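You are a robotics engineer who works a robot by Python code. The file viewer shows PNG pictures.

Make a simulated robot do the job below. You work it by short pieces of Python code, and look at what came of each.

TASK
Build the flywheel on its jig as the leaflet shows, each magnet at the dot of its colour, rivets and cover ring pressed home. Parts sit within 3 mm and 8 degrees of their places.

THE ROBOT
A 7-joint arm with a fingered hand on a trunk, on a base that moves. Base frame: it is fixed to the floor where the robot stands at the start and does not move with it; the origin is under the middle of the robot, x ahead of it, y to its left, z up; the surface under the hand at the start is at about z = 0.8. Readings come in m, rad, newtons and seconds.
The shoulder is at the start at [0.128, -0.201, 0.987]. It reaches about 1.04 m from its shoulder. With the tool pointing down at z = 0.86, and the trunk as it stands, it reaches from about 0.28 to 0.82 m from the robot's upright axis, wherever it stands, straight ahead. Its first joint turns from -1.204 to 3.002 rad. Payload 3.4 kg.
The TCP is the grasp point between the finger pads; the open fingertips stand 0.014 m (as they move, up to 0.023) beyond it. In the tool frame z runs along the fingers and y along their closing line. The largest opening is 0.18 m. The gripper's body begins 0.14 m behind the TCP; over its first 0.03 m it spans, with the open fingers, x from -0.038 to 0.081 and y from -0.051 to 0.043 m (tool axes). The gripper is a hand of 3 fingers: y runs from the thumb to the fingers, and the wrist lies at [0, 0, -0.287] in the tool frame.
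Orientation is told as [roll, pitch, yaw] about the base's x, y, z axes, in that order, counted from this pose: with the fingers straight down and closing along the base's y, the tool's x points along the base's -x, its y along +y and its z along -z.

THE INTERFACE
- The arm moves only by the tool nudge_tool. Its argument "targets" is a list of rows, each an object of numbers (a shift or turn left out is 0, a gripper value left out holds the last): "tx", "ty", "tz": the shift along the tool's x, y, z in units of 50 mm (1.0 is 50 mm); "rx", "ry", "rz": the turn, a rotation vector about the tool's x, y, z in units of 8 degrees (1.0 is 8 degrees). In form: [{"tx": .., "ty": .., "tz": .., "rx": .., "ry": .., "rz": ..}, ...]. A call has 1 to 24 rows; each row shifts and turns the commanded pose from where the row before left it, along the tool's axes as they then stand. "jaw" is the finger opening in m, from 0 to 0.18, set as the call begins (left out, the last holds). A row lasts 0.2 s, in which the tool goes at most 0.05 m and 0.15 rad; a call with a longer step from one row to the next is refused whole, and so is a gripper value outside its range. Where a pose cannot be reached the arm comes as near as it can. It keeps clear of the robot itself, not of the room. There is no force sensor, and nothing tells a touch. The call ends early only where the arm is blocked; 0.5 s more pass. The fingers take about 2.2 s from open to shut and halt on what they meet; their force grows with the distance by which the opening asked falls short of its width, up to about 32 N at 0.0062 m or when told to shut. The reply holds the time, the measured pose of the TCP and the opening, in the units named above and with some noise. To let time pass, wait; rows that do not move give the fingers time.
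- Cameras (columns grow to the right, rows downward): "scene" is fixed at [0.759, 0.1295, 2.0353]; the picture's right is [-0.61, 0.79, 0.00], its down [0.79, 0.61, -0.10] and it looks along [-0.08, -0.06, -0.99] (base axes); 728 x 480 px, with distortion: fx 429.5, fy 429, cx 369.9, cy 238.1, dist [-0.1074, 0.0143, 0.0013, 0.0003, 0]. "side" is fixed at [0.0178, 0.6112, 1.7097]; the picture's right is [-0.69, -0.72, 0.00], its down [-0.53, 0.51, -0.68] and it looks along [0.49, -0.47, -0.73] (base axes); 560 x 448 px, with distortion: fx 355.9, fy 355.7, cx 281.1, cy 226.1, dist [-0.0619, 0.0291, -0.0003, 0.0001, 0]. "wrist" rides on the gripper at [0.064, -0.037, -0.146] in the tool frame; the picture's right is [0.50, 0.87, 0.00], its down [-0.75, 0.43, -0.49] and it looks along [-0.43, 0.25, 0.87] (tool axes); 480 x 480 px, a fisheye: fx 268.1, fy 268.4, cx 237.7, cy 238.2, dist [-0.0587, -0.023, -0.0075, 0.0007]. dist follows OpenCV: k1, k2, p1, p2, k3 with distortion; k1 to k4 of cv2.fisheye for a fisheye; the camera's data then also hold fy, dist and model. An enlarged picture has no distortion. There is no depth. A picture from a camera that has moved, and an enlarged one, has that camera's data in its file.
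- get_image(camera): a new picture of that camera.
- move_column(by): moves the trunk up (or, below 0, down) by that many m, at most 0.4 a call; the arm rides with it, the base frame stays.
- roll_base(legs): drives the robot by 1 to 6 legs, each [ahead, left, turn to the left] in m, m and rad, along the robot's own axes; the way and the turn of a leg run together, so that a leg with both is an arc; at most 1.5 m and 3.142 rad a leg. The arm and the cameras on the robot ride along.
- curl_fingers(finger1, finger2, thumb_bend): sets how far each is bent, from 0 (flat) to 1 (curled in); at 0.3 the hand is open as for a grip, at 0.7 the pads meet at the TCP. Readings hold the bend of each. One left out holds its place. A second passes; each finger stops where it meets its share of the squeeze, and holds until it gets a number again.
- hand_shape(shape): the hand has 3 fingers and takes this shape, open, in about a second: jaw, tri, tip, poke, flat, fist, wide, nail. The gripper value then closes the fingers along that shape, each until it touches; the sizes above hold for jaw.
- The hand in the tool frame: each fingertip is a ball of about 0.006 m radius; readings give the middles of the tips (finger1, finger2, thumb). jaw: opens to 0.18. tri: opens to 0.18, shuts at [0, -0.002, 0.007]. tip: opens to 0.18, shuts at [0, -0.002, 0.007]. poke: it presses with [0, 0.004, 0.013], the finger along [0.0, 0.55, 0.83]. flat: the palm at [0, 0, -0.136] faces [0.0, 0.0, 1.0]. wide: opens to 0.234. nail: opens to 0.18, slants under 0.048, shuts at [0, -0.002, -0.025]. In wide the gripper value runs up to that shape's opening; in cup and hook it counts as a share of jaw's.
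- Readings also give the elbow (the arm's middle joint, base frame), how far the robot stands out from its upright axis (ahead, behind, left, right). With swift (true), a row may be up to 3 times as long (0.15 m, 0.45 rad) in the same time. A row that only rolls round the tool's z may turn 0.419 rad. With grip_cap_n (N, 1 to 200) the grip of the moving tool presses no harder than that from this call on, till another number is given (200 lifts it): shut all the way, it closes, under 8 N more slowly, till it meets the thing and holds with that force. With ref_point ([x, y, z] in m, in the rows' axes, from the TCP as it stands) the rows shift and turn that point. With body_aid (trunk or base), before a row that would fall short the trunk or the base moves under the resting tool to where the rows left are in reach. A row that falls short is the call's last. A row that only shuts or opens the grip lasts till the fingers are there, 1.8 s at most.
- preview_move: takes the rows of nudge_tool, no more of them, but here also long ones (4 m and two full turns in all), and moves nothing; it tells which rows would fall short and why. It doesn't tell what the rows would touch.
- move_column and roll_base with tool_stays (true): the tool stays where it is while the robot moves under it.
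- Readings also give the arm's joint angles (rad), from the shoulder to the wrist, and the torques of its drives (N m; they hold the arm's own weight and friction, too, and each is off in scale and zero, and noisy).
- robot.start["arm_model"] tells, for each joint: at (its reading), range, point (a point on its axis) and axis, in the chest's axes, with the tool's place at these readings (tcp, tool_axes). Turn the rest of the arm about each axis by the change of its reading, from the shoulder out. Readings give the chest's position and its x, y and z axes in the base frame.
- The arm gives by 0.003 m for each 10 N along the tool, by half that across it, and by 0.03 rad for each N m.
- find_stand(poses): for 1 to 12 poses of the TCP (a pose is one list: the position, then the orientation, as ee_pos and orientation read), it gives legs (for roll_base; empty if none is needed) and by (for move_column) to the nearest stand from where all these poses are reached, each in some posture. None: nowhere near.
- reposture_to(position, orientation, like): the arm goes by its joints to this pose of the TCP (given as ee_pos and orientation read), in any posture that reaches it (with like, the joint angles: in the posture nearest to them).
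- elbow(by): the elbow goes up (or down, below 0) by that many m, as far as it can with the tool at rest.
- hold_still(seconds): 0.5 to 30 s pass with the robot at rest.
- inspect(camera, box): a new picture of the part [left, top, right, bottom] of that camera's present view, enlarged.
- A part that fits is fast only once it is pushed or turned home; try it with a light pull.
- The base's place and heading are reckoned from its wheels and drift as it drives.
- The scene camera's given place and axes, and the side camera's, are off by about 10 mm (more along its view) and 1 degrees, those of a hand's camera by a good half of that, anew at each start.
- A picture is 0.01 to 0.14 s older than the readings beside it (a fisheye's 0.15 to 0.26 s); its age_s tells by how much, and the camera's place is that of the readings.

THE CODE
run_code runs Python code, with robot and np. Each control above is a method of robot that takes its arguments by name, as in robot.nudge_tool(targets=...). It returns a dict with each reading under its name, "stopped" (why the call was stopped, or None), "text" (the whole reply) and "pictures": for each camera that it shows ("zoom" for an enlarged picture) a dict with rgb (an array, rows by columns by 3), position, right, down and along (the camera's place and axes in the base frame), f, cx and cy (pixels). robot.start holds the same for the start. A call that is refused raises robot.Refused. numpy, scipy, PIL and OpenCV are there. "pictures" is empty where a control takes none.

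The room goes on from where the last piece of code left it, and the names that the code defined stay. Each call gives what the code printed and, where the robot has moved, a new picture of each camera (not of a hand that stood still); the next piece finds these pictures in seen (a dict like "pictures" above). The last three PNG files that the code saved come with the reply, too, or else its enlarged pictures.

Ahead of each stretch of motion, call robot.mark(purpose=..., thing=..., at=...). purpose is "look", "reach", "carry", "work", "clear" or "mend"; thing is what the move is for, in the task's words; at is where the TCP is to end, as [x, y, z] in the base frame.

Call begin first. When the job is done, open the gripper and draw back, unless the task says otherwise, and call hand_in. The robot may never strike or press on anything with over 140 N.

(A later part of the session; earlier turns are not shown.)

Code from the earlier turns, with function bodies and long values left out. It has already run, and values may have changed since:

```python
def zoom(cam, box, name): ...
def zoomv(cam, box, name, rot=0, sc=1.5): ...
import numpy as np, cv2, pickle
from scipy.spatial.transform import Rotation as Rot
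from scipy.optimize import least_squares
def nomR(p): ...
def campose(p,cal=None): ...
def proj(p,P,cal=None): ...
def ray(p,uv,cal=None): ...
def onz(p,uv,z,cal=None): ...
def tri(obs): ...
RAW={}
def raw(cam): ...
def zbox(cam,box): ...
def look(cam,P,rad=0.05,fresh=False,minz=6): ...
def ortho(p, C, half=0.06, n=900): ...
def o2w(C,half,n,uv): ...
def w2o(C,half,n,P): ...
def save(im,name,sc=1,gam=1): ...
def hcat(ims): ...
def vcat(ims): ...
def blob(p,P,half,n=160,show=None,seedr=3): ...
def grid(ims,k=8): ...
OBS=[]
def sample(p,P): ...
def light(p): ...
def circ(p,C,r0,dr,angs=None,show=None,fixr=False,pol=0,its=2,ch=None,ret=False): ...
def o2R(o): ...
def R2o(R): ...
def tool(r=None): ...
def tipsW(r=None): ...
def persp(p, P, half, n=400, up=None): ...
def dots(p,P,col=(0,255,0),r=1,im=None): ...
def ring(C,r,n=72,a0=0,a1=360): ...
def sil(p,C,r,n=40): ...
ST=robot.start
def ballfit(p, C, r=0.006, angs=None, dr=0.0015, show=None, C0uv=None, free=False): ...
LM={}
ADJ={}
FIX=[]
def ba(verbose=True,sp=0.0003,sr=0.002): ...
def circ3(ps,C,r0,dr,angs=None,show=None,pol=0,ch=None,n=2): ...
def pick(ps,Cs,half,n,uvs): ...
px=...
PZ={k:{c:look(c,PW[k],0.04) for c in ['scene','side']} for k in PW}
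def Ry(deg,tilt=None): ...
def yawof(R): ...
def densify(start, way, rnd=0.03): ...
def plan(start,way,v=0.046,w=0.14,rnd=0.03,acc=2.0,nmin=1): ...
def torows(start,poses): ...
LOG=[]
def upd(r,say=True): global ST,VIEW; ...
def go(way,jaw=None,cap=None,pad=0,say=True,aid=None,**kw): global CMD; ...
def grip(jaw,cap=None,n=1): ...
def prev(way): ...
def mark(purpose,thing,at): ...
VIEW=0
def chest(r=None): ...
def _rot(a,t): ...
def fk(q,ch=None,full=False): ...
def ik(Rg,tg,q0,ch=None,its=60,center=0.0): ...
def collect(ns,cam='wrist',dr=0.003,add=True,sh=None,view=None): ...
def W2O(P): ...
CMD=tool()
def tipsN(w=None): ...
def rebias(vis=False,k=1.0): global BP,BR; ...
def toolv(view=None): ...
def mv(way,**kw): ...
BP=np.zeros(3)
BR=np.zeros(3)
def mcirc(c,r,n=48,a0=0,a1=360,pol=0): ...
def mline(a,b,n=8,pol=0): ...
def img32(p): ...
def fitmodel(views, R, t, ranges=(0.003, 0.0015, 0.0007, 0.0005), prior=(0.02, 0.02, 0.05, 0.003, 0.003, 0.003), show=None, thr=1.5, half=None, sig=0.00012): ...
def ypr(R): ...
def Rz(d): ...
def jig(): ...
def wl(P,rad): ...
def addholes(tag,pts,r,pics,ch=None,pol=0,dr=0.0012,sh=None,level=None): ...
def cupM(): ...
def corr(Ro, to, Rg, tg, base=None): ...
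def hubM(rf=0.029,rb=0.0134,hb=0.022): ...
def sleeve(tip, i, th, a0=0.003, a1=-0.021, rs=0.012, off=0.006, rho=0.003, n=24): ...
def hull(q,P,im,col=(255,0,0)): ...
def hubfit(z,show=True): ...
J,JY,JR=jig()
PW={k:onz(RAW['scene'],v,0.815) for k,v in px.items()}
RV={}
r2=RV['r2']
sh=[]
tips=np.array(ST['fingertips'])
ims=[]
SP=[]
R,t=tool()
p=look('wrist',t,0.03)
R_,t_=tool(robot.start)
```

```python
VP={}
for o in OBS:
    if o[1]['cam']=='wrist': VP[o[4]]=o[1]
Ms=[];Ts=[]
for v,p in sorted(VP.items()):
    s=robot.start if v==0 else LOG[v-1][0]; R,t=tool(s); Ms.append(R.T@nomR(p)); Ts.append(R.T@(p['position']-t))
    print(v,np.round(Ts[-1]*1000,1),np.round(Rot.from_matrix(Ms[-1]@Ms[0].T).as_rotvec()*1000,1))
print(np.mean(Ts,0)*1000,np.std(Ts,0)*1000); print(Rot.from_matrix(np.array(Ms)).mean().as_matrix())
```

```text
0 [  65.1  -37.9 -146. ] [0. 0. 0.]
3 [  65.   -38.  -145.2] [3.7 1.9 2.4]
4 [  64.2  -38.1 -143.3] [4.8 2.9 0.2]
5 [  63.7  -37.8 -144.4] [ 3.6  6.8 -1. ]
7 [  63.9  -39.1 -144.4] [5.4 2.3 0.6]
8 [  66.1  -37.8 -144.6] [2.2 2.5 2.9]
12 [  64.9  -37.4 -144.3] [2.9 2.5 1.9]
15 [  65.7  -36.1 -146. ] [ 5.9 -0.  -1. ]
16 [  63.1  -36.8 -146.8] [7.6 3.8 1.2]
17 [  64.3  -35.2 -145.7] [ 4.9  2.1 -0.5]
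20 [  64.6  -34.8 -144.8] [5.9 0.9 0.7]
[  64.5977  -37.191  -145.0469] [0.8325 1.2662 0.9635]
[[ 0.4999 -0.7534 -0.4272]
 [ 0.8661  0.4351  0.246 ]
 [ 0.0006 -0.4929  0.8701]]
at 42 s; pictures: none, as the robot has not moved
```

```python
lib15=r'''
_s=0.4932; _c=np.sqrt(1-_s*_s)
MR=np.array([[0.5,0.8660254,0],[-0.8660254*_c,0.5*_c,-_s],[-0.8660254*_s,0.5*_s,_c]]).T; MT=np.array([0.0643,-0.0371,-0.1455])
OW=(np.eye(3),np.zeros(3))   # odometry -> world
def tool(r=None):
    r=ST if r is None else r
    return OW[0]@o2R(r['orientation']),OW[0]@np.array(r['ee_pos'],float)+OW[1]
def fuse(p,s=None):
    R,t=tool(s); R1=R@MR; t1=t+R@MT; R2=OW[0]@nomR(p); t2=OW[0]@np.array(p['position'])+OW[1]
    Rm=Rot.from_matrix(np.array([R1,R2])).mean().as_matrix()
    p['position']=(t1+t2)/2; p['right'],p['down'],p['along']=Rm.T; return p
def raw(cam):
    p=dict(robot.get_image(camera=cam)['pictures'][cam]); p['cam']=cam; RAW[cam]=p
    return fuse(p) if cam=='wrist' else p
def zbox(cam,box):
    p=dict(robot.inspect(camera=cam,box=[int(b) for b in box])['pictures']['zoom']); p['cam']=cam
    return fuse(p) if cam=='wrist' else p
def ptool(p):
    R=nomR(p); c=np.array(p['position']); a=p.get('adj')
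    if a is not None: R=Rot.from_rotvec(a[:3]).as_matrix()@R; c=c+a[3:]
    Rt=R@MR.T; return Rt,c-Rt@MT
def toolv():
    p=dict(RAW['wrist'] if 'wrist' in RAW else raw('wrist')); p['adj']=ADJ.get(VIEW); return ptool(p)
def addfix(p,tip,uv,sig=0.0005):
    l=light(p); l.pop('adj',None); R,t=ptool(l); FIX.append((R@tip+t,l,uv,sig/np.linalg.norm(tip-MT)*p['f']))
'''
open('lib15.py','w').write(lib15); exec(lib15)
for o in OBS:
    if o[1]['cam']=='wrist' and not o[1].get('fused'):
        fuse(o[1],robot.start if o[4]==0 else LOG[o[4]-1][0]); o[1]['fused']=True
F0=list(FIX); FIX[:]=[]
addfix(F0[0][1],tipsN(0.18)[1],F0[0][2],0.0008); addfix(F0[1][1],tipsN(0.15)[1],F0[1][2],0.0008)
raw('wrist'); R,t=toolv(); Tn=tipsN(0.024)
p=wl(R@Tn[1]+t,0.02); s2=[]
uv,X,rr=ballfit(p,R@Tn[1]+t,angs=np.arange(55,126,3),C0uv=[199.5,199.5+5],show=s2); print(R.T@(X-t)-Tn[1])
addfix(p,Tn[1],uv,0.0005)
ADJ.clear()
ba(sp=0.0005,sr=0.0011)
save(s2[0],'a.png',2)
```

```text
[ 0.      0.0011 -0.0003]
rms 0.42 fix [[-0.2, -0.1], [-0.6, -0.3], [-1.2, 0.2]]
scene [-0.0007  0.0049 -0.0074 -0.0035  0.0037  0.0219] sd [0.0021 0.0017 0.0009 0.002  0.0026 0.0014]
side [-0.0022  0.0012 -0.0025 -0.0033  0.0032  0.0085] sd [0.0012 0.001  0.0009 0.0012 0.0015 0.0013]
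wrist [ 0.0009 -0.0118  0.0029  0.0073 -0.0024 -0.0058] sd [0.0007 0.0008 0.0009 0.0003 0.0003 0.0006]
worst [('Y2', 'side', 0, [-0.3, 1.8]), ('cup3@7', 'wrist', 7, [0.8, -1.5]), ('cup2@7', 'wrist', 7, [0.9, -1.4]), ('W1', 'side', 0, [1.3, -0.1])]
W1 [0.5696 0.0079 0.8116] sd [0.0002 0.0002 0.0007]
view 15 [ 0.0006  0.0003  0.0001 -0.0004  0.0007 -0.0006]
view 16 [-0.0001  0.0001 -0.0012  0.0001  0.0001  0.0008]
view 17 [ 0.0002  0.0004  0.0008 -0.0003 -0.0001  0.0011]
view 20 [-0.001   0.0013  0.0007  0.0004 -0.0009  0.0005]
at 42 s; pictures: a.png
```

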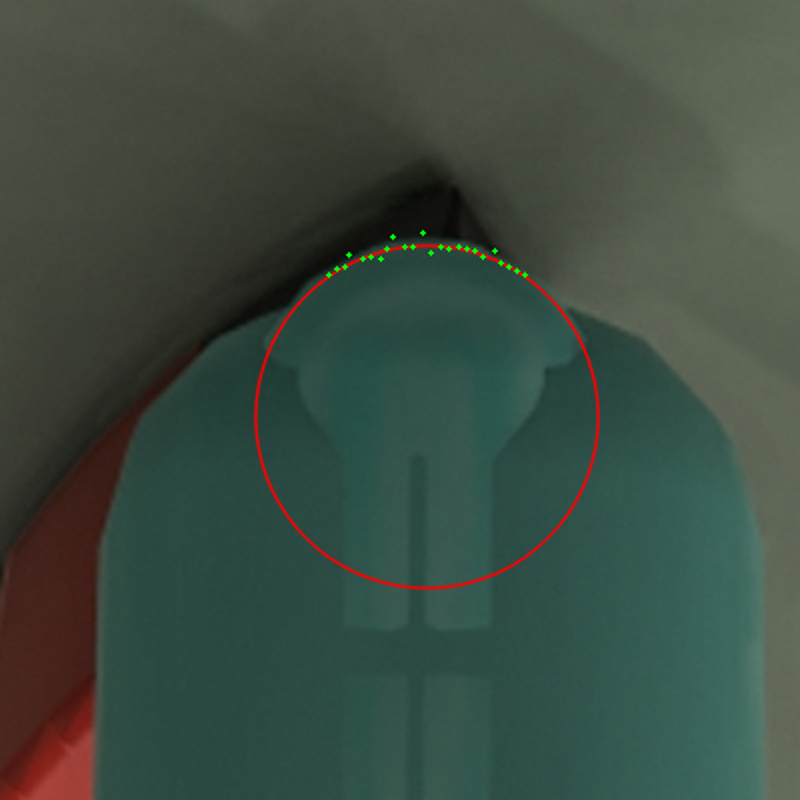

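```python
lib14=r'''
FD=np.array([[.866,.5,0],[-.866,.5,0],[0,-1,0]])
SLP=dict(a0=0.003,a1=-0.021,rl=0.0116,rr=0.011,off=0.005,rho=0.003)
def sleeve(tip,i,th,n=24,**kw):
    d={**SLP,**kw}; a0,a1,rl,rr,off,rho=[d[k] for k in ('a0','a1','rl','rr','off','rho')]
    o=FD[i]; z=np.array([0,0,1.]); c,s=np.cos(np.radians(th)),np.sin(np.radians(th))
    ax=z*c-o*s; out=o*c+z*s; lat=np.cross(ax,out); a=np.linspace(0,2*np.pi,n,endpoint=False); L=[]
    for ph in np.radians([0,30,60,90]):
        e=rho-rho*np.cos(ph); U=(rr-e)*np.cos(a)[:,None]*out+(rl-e)*np.sin(a)[:,None]*lat
        L.append(tip+out*off+ax*(a0-rho+rho*np.sin(ph))+U); L.append(tip+out*off+ax*(a1+rho-rho*np.sin(ph))+U)
    return np.vstack(L)
def hull(q,P,im,col=(255,0,0)):
    uv=proj(q,P).astype(np.float32); h=cv2.convexHull(uv)
    cv2.polylines(im,[np.round(h*8).astype(np.int32)],True,col,1,cv2.LINE_AA,3); return im
'''
open('lib14.py','w').write(lib14); exec(lib14)
R,t=toolv(); Tn=tipsN(0.024)
QS=[persp(SP[0],t,0.055,900,up=[0,0,1]),persp(wl(t,0.06),t,0.055,900,up=[0,0,1])]
def tealmask(im):
    f=cv2.GaussianBlur(im.astype(np.float32),(0,0),1.0); return (f[...,1]-f[...,0])/(f[...,1]+1)>0.27
pts=[]
for qi,q in enumerate(QS):
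    m=tealmask(q['rgb']); cs,_=cv2.findContours(m.astype(np.uint8),cv2.RETR_EXTERNAL,cv2.CHAIN_APPROX_NONE); C=np.vstack([c[:,0] for c in cs if len(c)>100])[::4].astype(float)
    for i in range(3):
        uv=proj(q,sleeve(Tn[i],i,40)@R.T+t).astype(np.float32); h=cv2.convexHull(uv)
        d=np.array([cv2.pointPolygonTest(h,(float(x),float(y)),True) for x,y in C]); pts.append((qi,i,C[np.abs(d)<22]))
def sres(x):
    kw=dict(zip(('a0','a1','rl','rr','off','rho'),x[1:7]/1000)); out=[]
    for qi,i,C in pts:
        uv=proj(QS[qi],sleeve(Tn[i]+x[7:10]/1000*(qi==0),i,x[0],n=48,**kw)@R.T+t); A=np.linspace(0,2*np.pi,180,endpoint=False); N=np.stack([np.cos(A),np.sin(A)],1)
        out.append((C@N.T-(uv@N.T).max(0)).max(1))
    return np.concatenate(out+[x[7:10]*3])
o=least_squares(sres,[40,3,-21,11.6,11,5,3,0,0,0],loss='cauchy',f_scale=4); o=least_squares(sres,o.x,loss='cauchy',f_scale=1.5); x=o.x; print(x)
kw=dict(zip(('a0','a1','rl','rr','off','rho'),x[1:7]/1000)); SLP.update(kw); ims=[]
for qi,q in enumerate(QS):
    im=q['rgb'].copy()
    for i in range(3): hull(q,sleeve(Tn[i]+x[7:10]/1000*(qi==0),i,x[0])@R.T+t,im)
    ims.append(im)
S=sleeve(Tn[2],2,x[0]); k=S[:,2].argmax(); print('lowest',S[k]-Tn[2],'outermost',S[S[:,1].argmin()]-Tn[2])
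save(hcat(ims),'a.png',gam=0.8)
```

```text
[ 30.1462   5.2845 -23.4072  11.0808  11.6402   5.2448   7.1129 -15.1581  -1.9911 -15.107 ]
lowest [ 0.     -0.0094  0.0104] outermost [ 0.     -0.0237 -0.0092]
at 42 s; pictures: a.png
```

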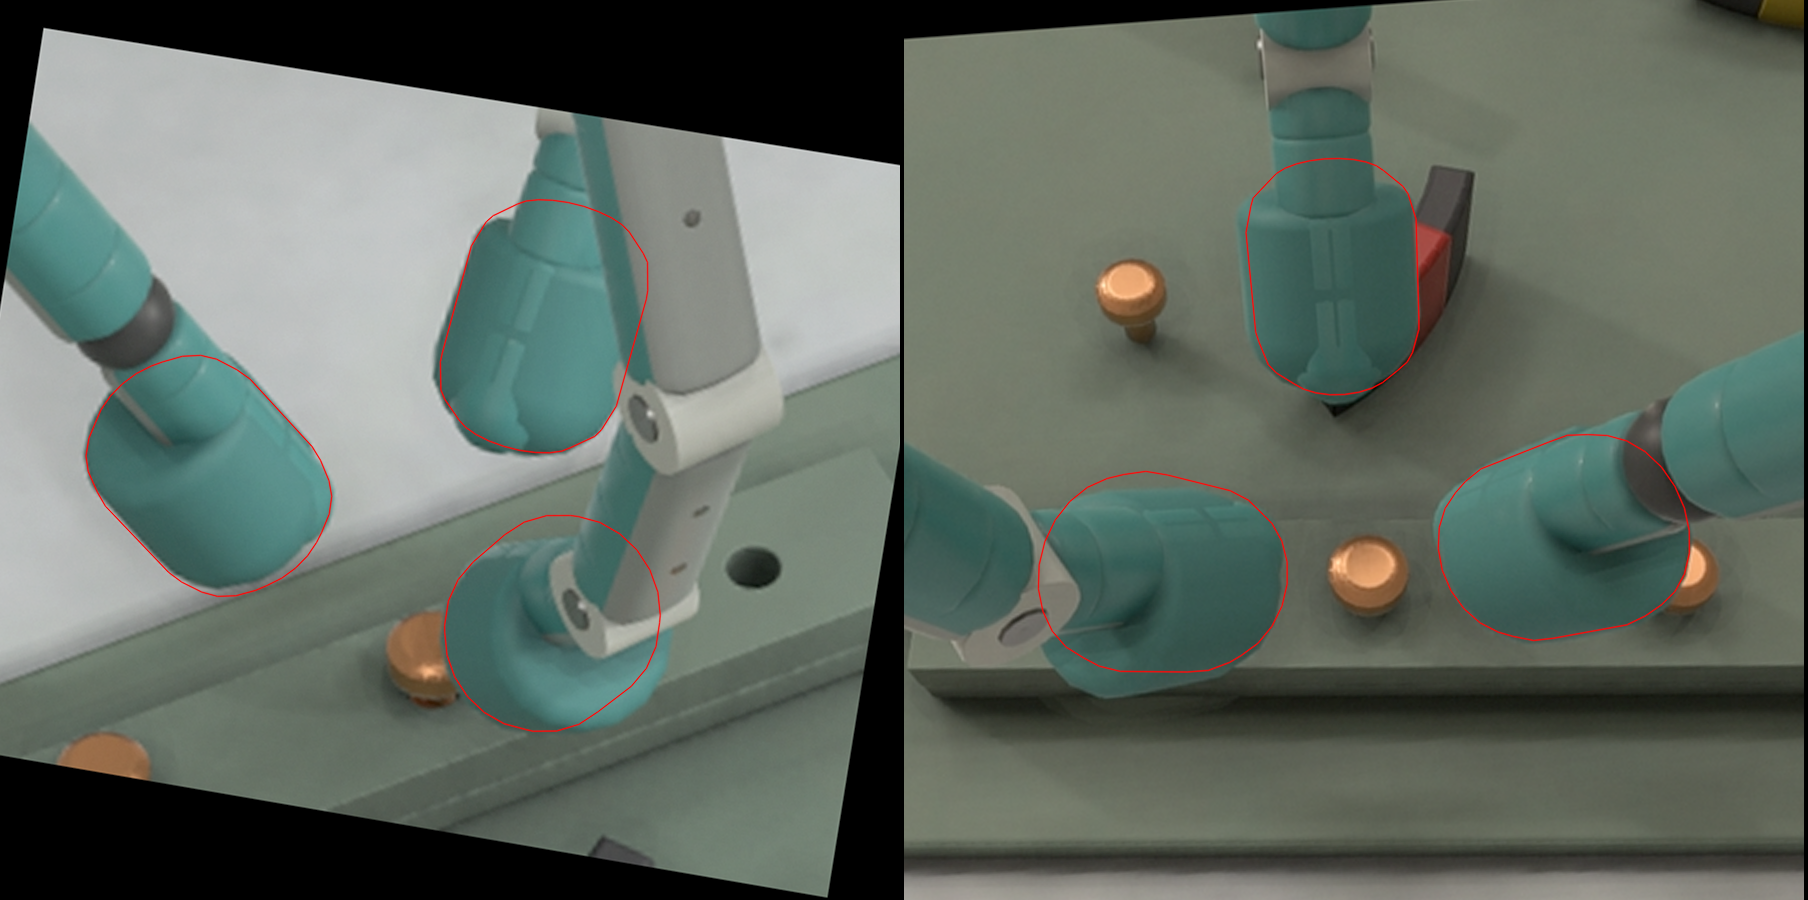

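```python
def sres2(x):
    r=sres(x); r[-3:]*=8; return np.concatenate([r,[(x[6]-2.5)*10]])
def rob(x,c):
    r=sres2(x); r[:-4]=np.sign(r[:-4])*c*np.sqrt(np.log1p((r[:-4]/c)**2)); return r
x=np.array([36,2,-21,11.6,11.3,5.3,2.5,0,0,0.])
for c in (5,2,1.2): x=least_squares(rob,x,args=(c,)).x
print(x)
kw=dict(zip(('a0','a1','rl','rr','off','rho'),x[1:7]/1000)); SLP.update(kw); ims=[]
for qi,q in enumerate(QS):
    im=q['rgb'].copy()
    for i in range(3): hull(q,sleeve(Tn[i]+x[7:10]/1000*(qi==0),i,x[0])@R.T+t,im)
    ims.append(im)
S=sleeve(Tn[2],2,x[0]); k=S[:,2].argmax(); print('lowest',S[k]-Tn[2],'outermost',S[S[:,1].argmin()]-Tn[2])
save(hcat(ims),'a.png',gam=0.8)
```

```text
[ 35.1517   3.5606 -19.7721  11.9619  11.7819   6.829    2.3919  -0.0035  -0.4132   0.0033]
lowest [ 0.     -0.0124  0.0127] outermost [ 0.     -0.0256 -0.0047]
at 42 s; pictures: a.png
```

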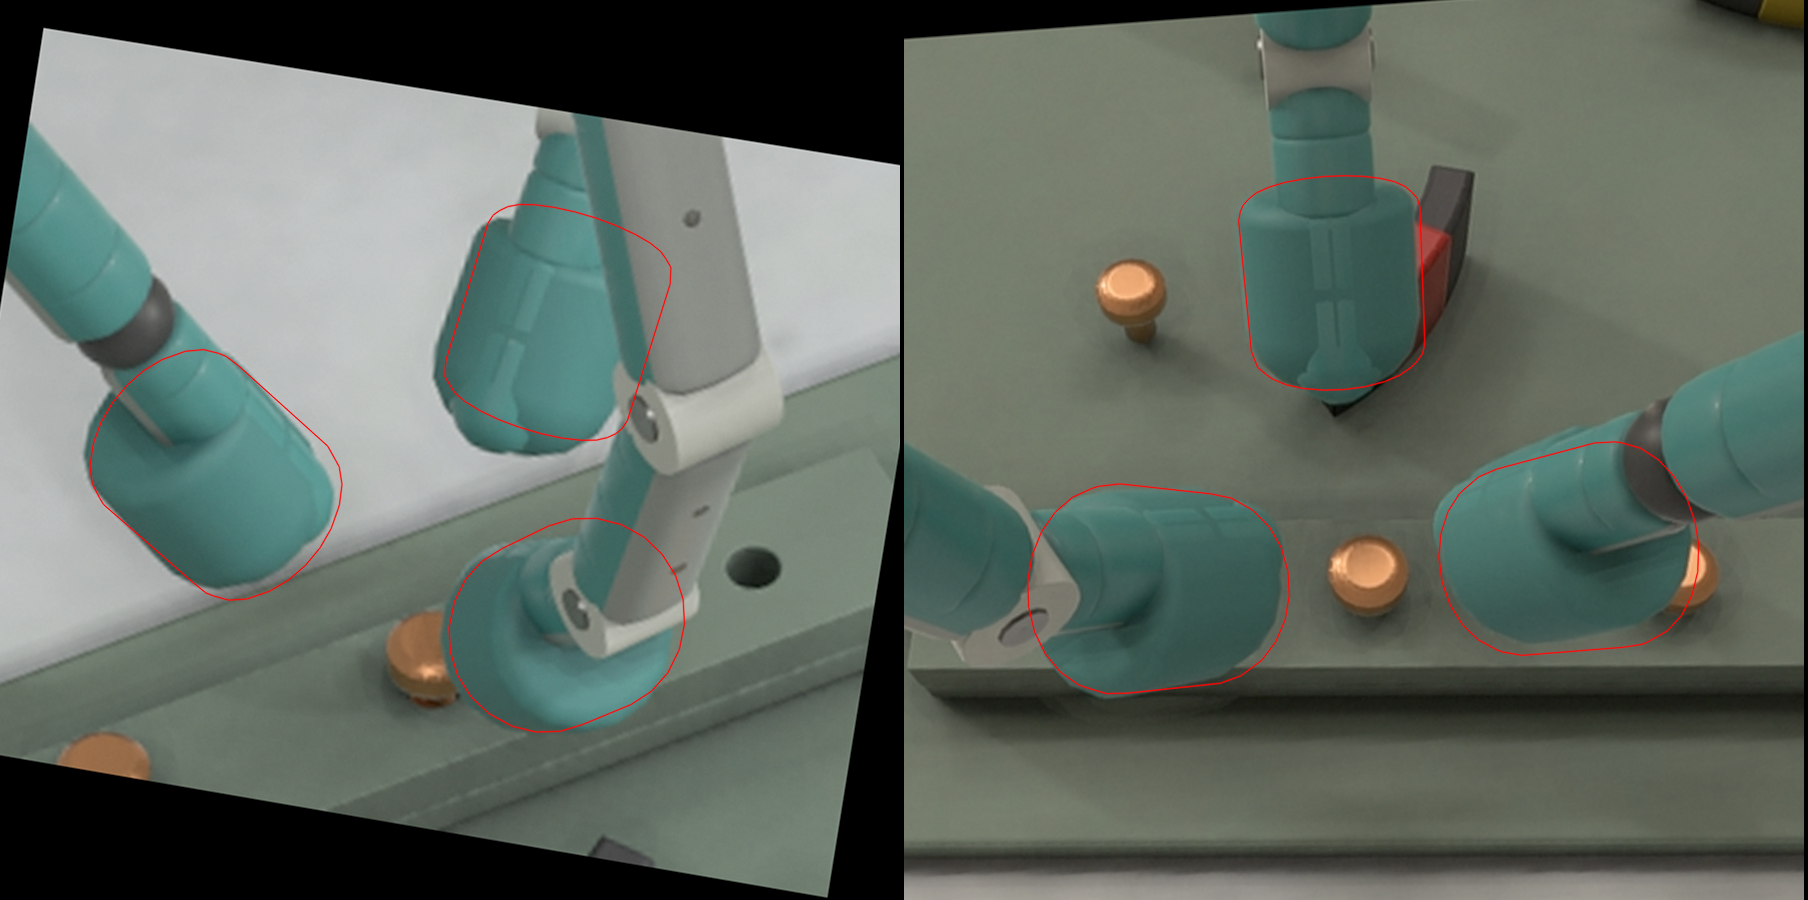

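```python
lib16=r'''
def rev(profile,n=32):
    a=np.linspace(0,2*np.pi,n,endpoint=False)
    return np.vstack([np.stack([r*np.cos(a),r*np.sin(a),np.full(n,z)],1) for r,z in profile])
def silM(V,R,t,p,step=0.0008):
    uv=proj(p,V@R.T+t).astype(np.float32); idx=cv2.convexHull(uv,returnPoints=False)[:,0]; L=[]
    for a,b in zip(idx,np.roll(idx,-1)):
        d=np.linalg.norm(V[a]-V[b])
        if d>1e-5: L.append(mline(V[a],V[b],max(1,int(round(d/step)))))
    return np.vstack(L),uv[idx]
def outside(M,R,t,p,poly,m=2):
    uv=proj(p,M[:,:3]@R.T+t); return M[[cv2.pointPolygonTest(poly,(float(x),float(y)),True)<-m for x,y in uv]]
def tealfree(M,R,t,p,m=0.0009):
    if '_teal' not in p:
        f=cv2.GaussianBlur(p['rgb'].astype(np.float32),(0,0),1.0); k=((f[...,1]-f[...,0])/(f[...,1]+1)>0.27)&((f[...,2]-f[...,1])/(f[...,1]+1)<0.06)&(f[...,1]>25)
        k=cv2.morphologyEx(k.astype(np.uint8),cv2.MORPH_OPEN,np.ones((3,3),np.uint8))
        p['_teal']=cv2.distanceTransform(1-k,cv2.DIST_L2,3) if k.any() else np.full(k.shape,1e3,np.float32)
    P=M[:,:3]@R.T+t; uv=np.round(proj(p,P)).astype(int); H,W=p['_teal'].shape; k=p['f']/np.linalg.norm(t-p['position'])
    return M[p['_teal'][np.clip(uv[:,1],0,H-1),np.clip(uv[:,0],0,W-1)]>m*k]
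def light(p):
    return {k:v for k,v in p.items() if k not in('rgb','_f','_teal')}
RHEAD=rev([(0.0040,0),(0.0057,-0.0017),(0.0057,-0.0055)]); RSH=rev([(0.0026,-0.007),(0.0026,-0.0155),(0.0014,-0.0177)],16)
def rivM(shank=True,zmin=-1):
    def f(R,t,p):
        A,poly=silM(RHEAD,R,t,p)
        if shank:
            B,_=silM(RSH,R,t,p,0.0005); B=outside(B,R,t,p,poly); B=B[(B[:,:3]@R.T+t)[:,2]>zmin]; A=np.vstack([A,B])
        return tealfree(A,R,t,p)
    return f
'''
open('lib16.py','w').write(lib16); exec(lib16)
sh=[]
for k,z in [('r1',0.8215),('r2',0.829),('r3',0.829),('r4',0.8215)]:
    t0=RV[k]*[1,1,0]+[0,0,z]
    if k=='r3': t0=t0+[0.001,0.001,0]
    ps=[wl(t0,0.014),look('side',t0,0.015)]
    if k=='r4': ps.append(look('scene',t0,0.015))
    a=fitmodel([(p,rivM(k in('r1','r4'))) for p in ps],np.eye(3),t0,ranges=(0.002,0.001,0.0005),prior=(1e-3,1e-3,1e-4,.003,.003,.003),show=sh,half=0.014); print(k,a[1],a[2][3:],a[3]); RV[k+'f']=a[1]
save(grid([cv2.resize(s,(400,400)) for s in sh],5),'a.png',gam=0.8); print(toolv()[1],CMD[1])
```

```text
r1 [0.5704 0.2097 0.8226] [0. 0. 0.] 0.6054421768707483
r2 [0.6275 0.2435 0.8292] [0.     0.     0.0001] 0.4461538461538462
r3 [0.6323 0.2889 0.8294] [0.     0.     0.0001] 0.7142857142857143
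r4 [0.6626 0.33   0.8222] [0. 0. 0.] 0.7942857142857143
[0.6282 0.2411 0.8633] [0.6304 0.2416 0.8598]
at 42 s; pictures: none, as the robot has not moved
```

View /workdir/runs/start0/a.png

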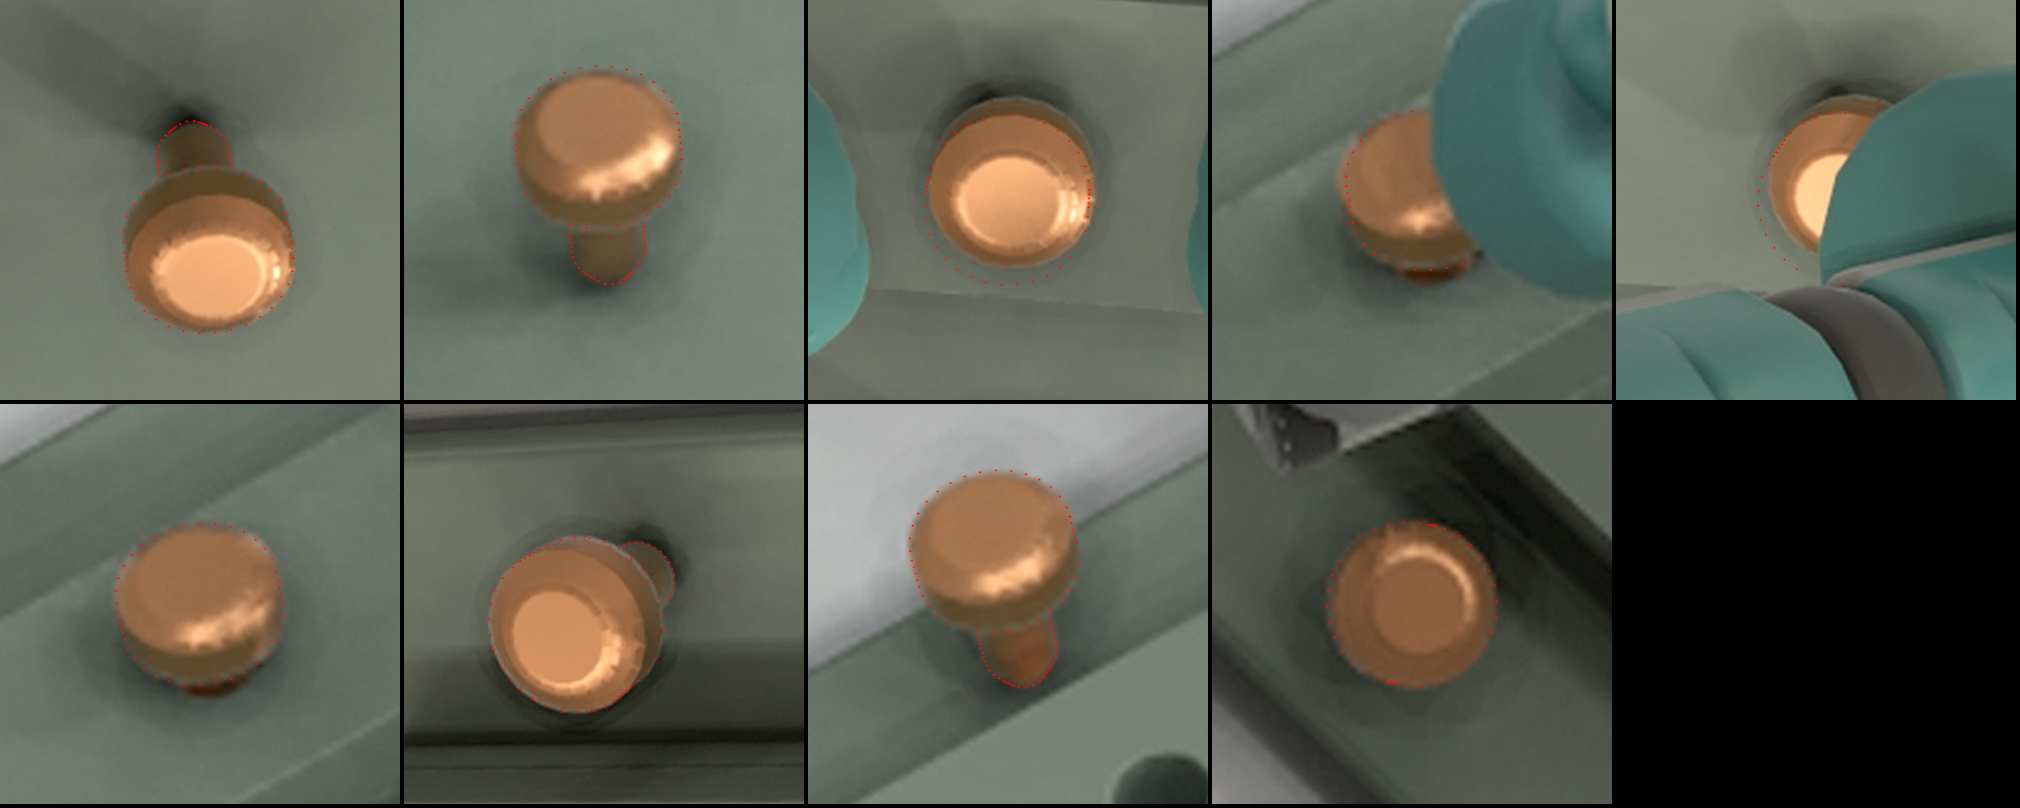

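```python
lib17=r'''
def feat(p,kind):
    q=dict(p); f=p['rgb'].astype(np.float32)
    if kind=='cu': g=np.clip((f[...,0]-f[...,1])/(f[...,0]+f[...,1]+20),-0.03,0.14)*900
    q['_f']=np.repeat(g[...,None],3,2).astype(np.float32); return q
RHEAD=rev([(0.0035,0),(0.0057,-0.0018),(0.0057,-0.0054)])
def rivfit(ps,t0,R=None,shank=True,tilt=1e-3,ranges=(0.002,0.001,0.0005),sh=None,zmin=-1,pp=.003):
    return fitmodel([(feat(p,'cu'),rivM(shank,zmin)) for p in ps],np.eye(3) if R is None else R,t0,ranges=ranges,prior=(tilt,tilt,1e-4,pp,pp,pp),show=sh,half=0.014)
'''
open('lib17.py','w').write(lib17); exec(lib17)
sh=[]
for k in ['r1','r2','r3','r4']:
    t0=RV[k+'f']
    ps=[wl(t0,0.014),look('side',t0,0.015)]
    if k=='r4': ps.append(look('scene',t0,0.015))
    a=rivfit(ps,t0,shank=k in('r1','r4'),sh=sh); print(k,a[1],a[2][3:],a[3]); RV[k+'f']=a[1]
save(grid([cv2.resize(s,(300,300)) for s in sh],5),'a.png',gam=0.8)
```

```text
r1 [0.5704 0.2096 0.8227] [0. 0. 0.] 0.6875
r2 [0.6283 0.2432 0.8283] [0.     0.     0.0001] 0.6935483870967742
r3 [0.6331 0.2883 0.8282] [0.     0.     0.0001] 0.7288135593220338
r4 [0.6624 0.33   0.8223] [0. 0. 0.] 0.6529411764705882
at 42 s; pictures: a.png
```

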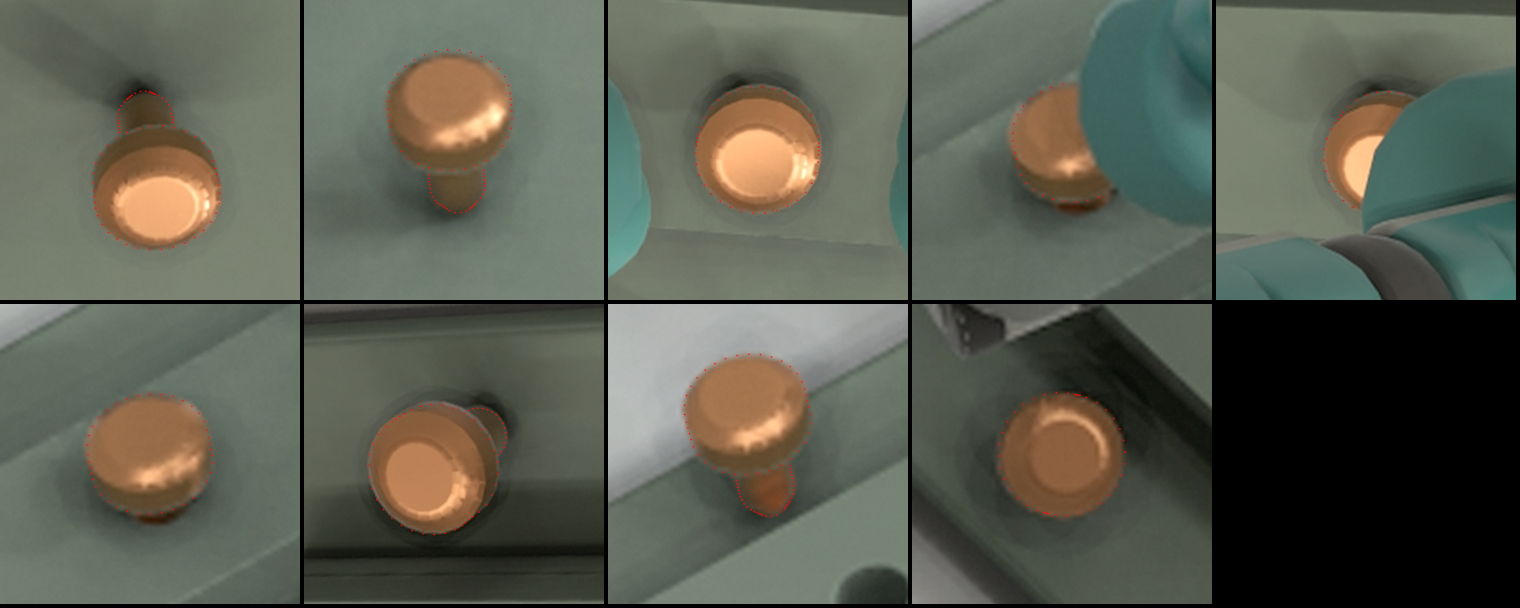

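```python
def ba2(v=False): ba(v,sp=0.0005,sr=0.0011)
rebias(vis=True); print(BP,BR,LM['k1'])
P=RV['r2f']; q0=np.array(ST['joint torques'])
r=mv([(P+[0,0,0.0036],Ry(149),0.25)])
print(q0,ST['joint torques'])
print(collect(['W1','Y1','R1','W2','Y2','R2','k1','k4'],dr=0.003)); ba2()
R,t=toolv(); print(t,t-CMD[1]); Tn=tipsN(0.024); ims=[]
for c in ('side','wrist'):
    p=wl(t,0.05) if c=='wrist' else look(c,t,0.05)
    q=persp(p,t,0.045,900,up=[0,0,1]); im=q['rgb'].copy()
    for i in range(3):
        im=dots(q,sil(q,Tn[i]@R.T+t,0.006),(255,255,0),im=im)
    ims.append(im)
save(hcat(ims),'a.png',gam=0.8)
```

```text
[-0.0022 -0.0005  0.0035] [-0.0002  0.0028  0.0042] [0.6378 0.3332 0.8183]
t=43.0 pos [0.6298 0.244  0.8338] yaw 148.80 | err mm [-0.7  0.3  5.4] mrad [-2.2 -0.6  0.6] w 0.0238 stop None
   q [1.798, 0.04, -1.723, 1.302, -1.45, 1.454, 0.223] tips [[15.8, 8.8, 6.4], [-15.9, 8.9, 7.6], [0.4, -18.3, 5.9]] bend [0.65, 0.65, 0.64]
[24.92  0.71  9.55 -0.57  0.78  0.02  0.11] [22.41, -1.26, 8.04, -0.42, 0.73, -0.15, 0.13]
{'W1': [1.01, 2.29], 'Y2': [3.28, 2.3], 'R2': [2.04, 1.66], 'k1': [-0.14, -3.02]}
[0.63   0.2441 0.8356] [-0.0005  0.0004  0.0071]
at 43 s; pictures: scene, wrist, side, a.png
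```

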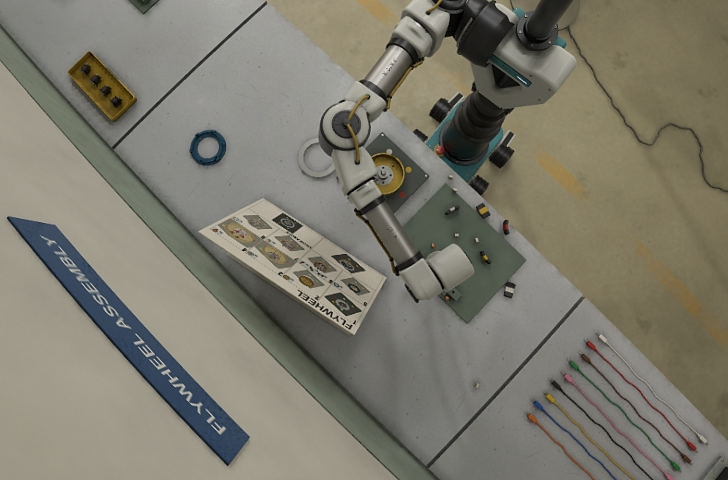

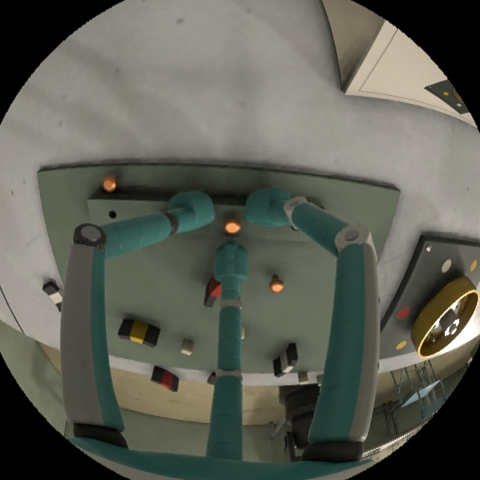

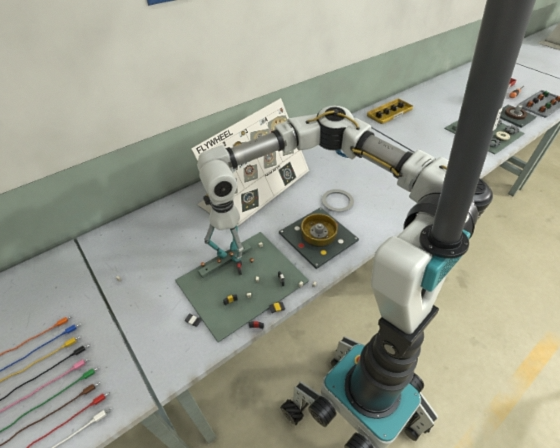

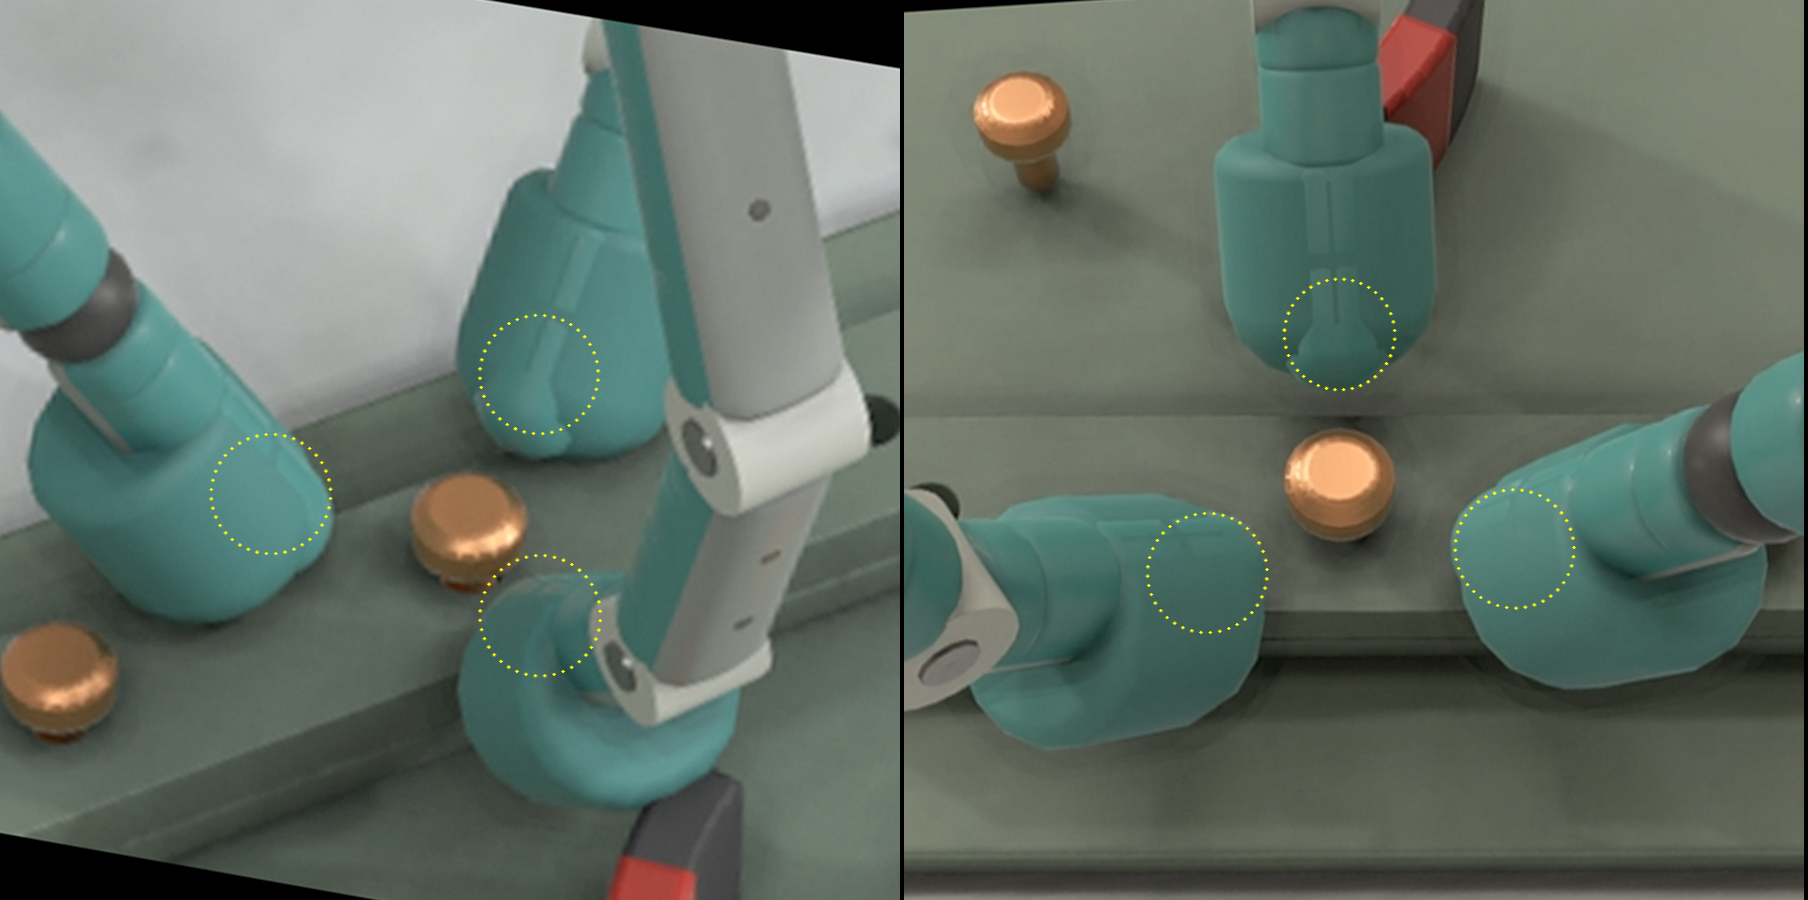

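```python
pd2=look('side',t+[0,0,0.02],0.055); pd1=SP[0]
R1_,t1_=ptool({**light(SP[2]),'adj':ADJ[20]}); print('before',t1_)
d_cmd=LOG[-1][1][1]-LOG[-2][1][1]; print('cmd delta',d_cmd)
for i in range(3):
    P1=R1_@(Tn[i]+FD[i]*0.012+[0,0,-0.008])+t1_
    a=persp(pd1,P1,0.016,320,up=[0,0,1]); b=persp(pd2,P1+d_cmd,0.024,480,up=[0,0,1])
    m=tealmask(a['rgb']).astype(np.uint8); m=cv2.dilate(m,np.ones((7,7),np.uint8))
    g=lambda im:np.dstack([im.astype(np.float32)[...,1],100*tealmask(im).astype(np.float32)])
    res=cv2.matchTemplate(g(b['rgb']),g(a['rgb']),cv2.TM_SQDIFF,mask=np.dstack([m,m]).astype(np.float32)); y,x=np.unravel_index(res.argmin(),res.shape)
    print(i,'image shift mm (right,down)',(x-80)*0.1,(y-80)*0.1,b['right'],b['down'])
for k in ['r1','r2','r3','r4']:
    P=RV[k+'f']; p=wl(P,0.014); a=fitmodel([(feat(p,'cu'),rivM(k in('r1','r4')))],np.eye(3),P,ranges=(0.002,0.001,0.0005),prior=(1e-3,1e-3,1e-4,.003,.003,.00001)); print(k,(a[1]-P)*1000,a[3])
print(ADJ[VIEW])
```

```text
before [0.6273 0.2398 0.8625]
cmd delta [ 0.0001  0.0022 -0.0314]
0 image shift mm (right,down) -0.8 0.7000000000000001 [-0.5379 -0.843   0.    ] [-0.6436  0.4107 -0.6459]
1 image shift mm (right,down) -0.1 -1.9000000000000001 [-0.54   -0.8417  0.    ] [-0.6616  0.4245 -0.6182]
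2 image shift mm (right,down) 0.30000000000000004 -2.1 [-0.4844 -0.8749  0.    ] [-0.6778  0.3752 -0.6323]
r1 [-0.194  -0.4485 -0.0003] 0.76
r2 [-0.3458 -0.5056  0.0002] 0.85
r3 [ 0.4412 -0.8054 -0.    ] 0.5833333333333334
r4 [-0.3059 -0.6898  0.0003] 0.5294117647058824
[-0.0005  0.0013  0.0003  0.0011  0.0011  0.0022]
at 43 s; pictures: 394_zoom.png, 395_zoom.png, 396_zoom.png
```

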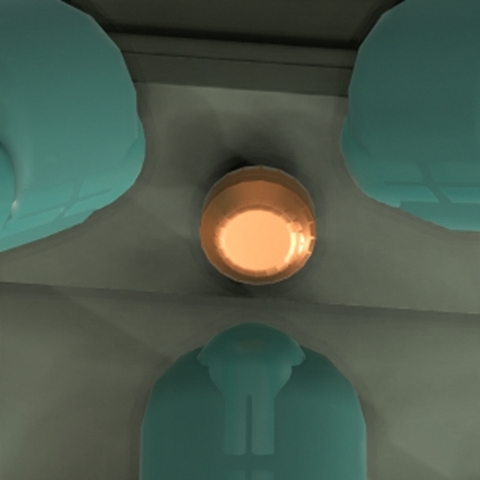

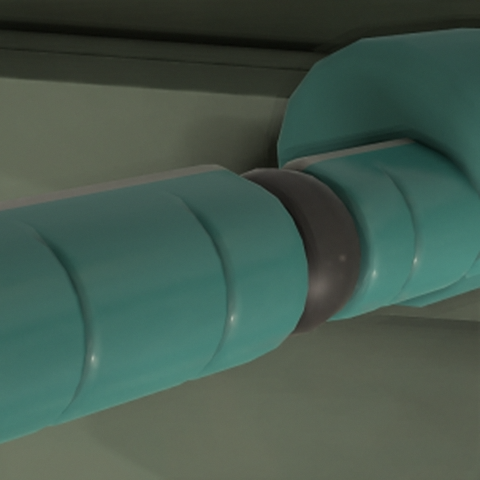

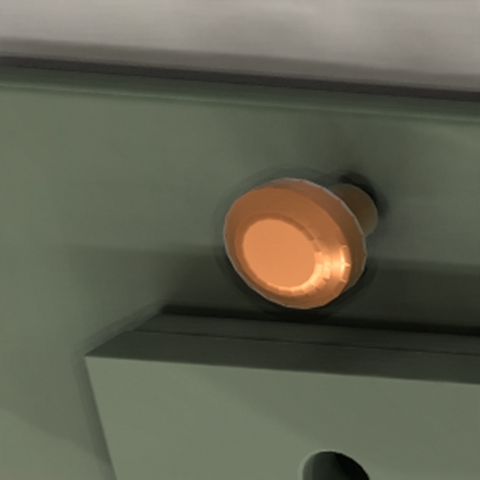

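```python
def jac(s):
    R,t,P,A=fk(s['joint angles'],chest(s),True); return np.vstack([np.cross(A,t-P).T,A.T])
Jm=jac(ST); dq=np.array(ST['joint torques'])-q0; print(dq, -Jm[2])
print(np.linalg.lstsq(-Jm[:3].T,dq,rcond=None)[0])
for s,c in LOG[2:]:
    print(s['clock'],s['joint torques'],np.round((np.array(s['ee_pos'])-c[1])*1000,1),s['chest position'],s['fingertips'][2])
```

```text
[-2.51 -1.97 -1.51  0.15 -0.05 -0.17  0.02] [-0.4662 -0.0343 -0.377   0.0417 -0.0634 -0.001  -0.    ]
[ 0.46  -2.454  5.561]
7.3 [12.31, -9.12, 7.36, -2.81, 0.77, 0.2, 0.07] [ 1.   0.2 -0.5] [0.1448, 0.0787, 1.134] [0.0004, -0.0958, 0.0073]
10.6 [5.58, -9.23, 9.25, 0.62, 0.83, 0.29, 0.13] [-2.6  0.3  2.8] [0.1445, 0.0768, 1.1303] [-0.001, -0.0813, 0.0071]
12.1 [4.36, -8.16, 8.49, 0.87, 0.73, 0.02, 0.06] [-2.5  1.1  3. ] [0.1444, 0.0768, 1.1306] [-0.0004, -0.0737, 0.008]
13.4 [4.61, -8.18, 9.14, 1.03, 1.09, 0.45, 0.12] [-2. -0.  2.] [0.1446, 0.0767, 1.1305] [0.0001, -0.0584, 0.0076]
16.9 [20.0, -2.42, 10.26, -1.12, 1.26, 0.22, 0.15] [-2.8  1.8  3.4] [0.1455, 0.0804, 1.1345] [0.0001, -0.0584, 0.0076]
18.0 [19.38, -1.85, 9.64, -0.72, 1.08, 0.11, 0.14] [-1.4  1.1  2.4] [0.1454, 0.0803, 1.1345] [0.0001, -0.0584, 0.0076]
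18.9 [18.78, -3.37, 10.04, -0.36, 1.05, 0.13, 0.13] [-2.5  2.8  3.3] [0.1455, 0.0804, 1.1345] [0.0001, -0.0584, 0.0076]
20.1 [18.85, -2.95, 8.49, -0.42, 0.81, 0.16, 0.08] [-2.3  2.4  2.9] [0.145, 0.0805, 1.1345] [0.0004, -0.0748, 0.0085]
21.3 [18.69, -2.68, 8.62, -1.93, 0.89, 0.24, 0.03] [-2.2  1.   2.1] [0.1467, 0.0792, 1.125] [-0.0001, -0.0741, 0.0081]
24.7 [5.94, -7.92, 10.36, 1.5, 0.66, 0.12, 0.07] [-2.3  0.4  0.9] [0.1445, 0.077, 1.1277] [0.0003, -0.034, 0.009]
26.1 [5.82, -5.48, 9.7, 0.76, 0.7, 0.1, 0.12] [-1.4  1.3  1.1] [0.1445, 0.0769, 1.1277] [-0.0001, -0.0295, 0.0069]
27.8 [7.11, -6.65, 11.08, 0.45, 0.94, 0.24, 0.08] [-1.4  1.2  0.6] [0.1447, 0.0767, 1.1277] [-0.0006, -0.0161, 0.006]
33.8 [19.17, -3.16, 9.0, -1.18, 0.84, 0.18, 0.01] [-1.9  0.8  2.9] [0.1478, 0.0795, 1.126] [-0.0006, -0.0161, 0.006]
34.9 [18.57, -1.7, 8.78, -0.22, 0.72, 0.0, 0.15] [-0.8  0.2  1.9] [0.1443, 0.0788, 1.1345] [-0.0006, -0.0161, 0.006]
36.4 [19.03, -1.67, 8.9, 0.08, 0.48, -0.11, 0.15] [-0.6  1.7  3.8] [0.1442, 0.0788, 1.1346] [-0.0006, -0.0161, 0.006]
38.0 [18.36, -2.25, 8.48, -0.36, 0.76, 0.16, 0.03] [-1.5  0.7  2.9] [0.1442, 0.0788, 1.1346] [0.0003, -0.0268, 0.0082]
39.4 [18.87, -2.78, 8.35, -0.97, 0.83, 0.04, 0.09] [-2.   1.3  2.9] [0.1439, 0.0798, 1.1319] [0.0003, -0.0268, 0.0082]
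42.0 [24.92, 0.71, 9.55, -0.57, 0.78, 0.02, 0.11] [-1.9  1.4  3.3] [0.1455, 0.0822, 1.134] [0.0004, -0.0183, 0.0059]
43.0 [22.41, -1.26, 8.04, -0.42, 0.73, -0.15, 0.13] [-0.7  0.3  5.4] [0.1451, 0.0819, 1.1341] [0.0004, -0.0183, 0.0059]
at 43 s; pictures: none, as the robot has not moved
```

```python
Pm=onz(PZ['mR2']['scene'],proj(PZ['mR2']['scene'],PW['mR2']),0.815); print(Pm)
pn=look('side',Pm,0.045)
R,t=toolv()
a=persp(PZ['mR2']['side'],Pm+[0.01,-0.005,0],0.04,800,up=[0,0,1]); b=persp(pn,Pm+[0.01,-0.005,0],0.04,800,up=[0,0,1])
save(hcat([a,b]),'a.png',gam=0.7)
im=ortho(PZ['mR2']['scene'],[0.59,0.25,0.826],0.05,800).copy()
for i in range(3):
    S=sleeve(Tn[i],i,40)@R.T+t; h=cv2.convexHull(w2o([0.59,0.25,0.826],0.05,800,S).astype(np.float32)); cv2.polylines(im,[h.astype(np.int32)],True,(0,255,255),1)
save(hcat([im,cv2.resize(wl(Pm,0.04)['rgb'],(800,800))]),'b.png',gam=0.7)
```

```text
[0.5736 0.2548 0.815 ]
at 43 s; pictures: a.png, b.png
```

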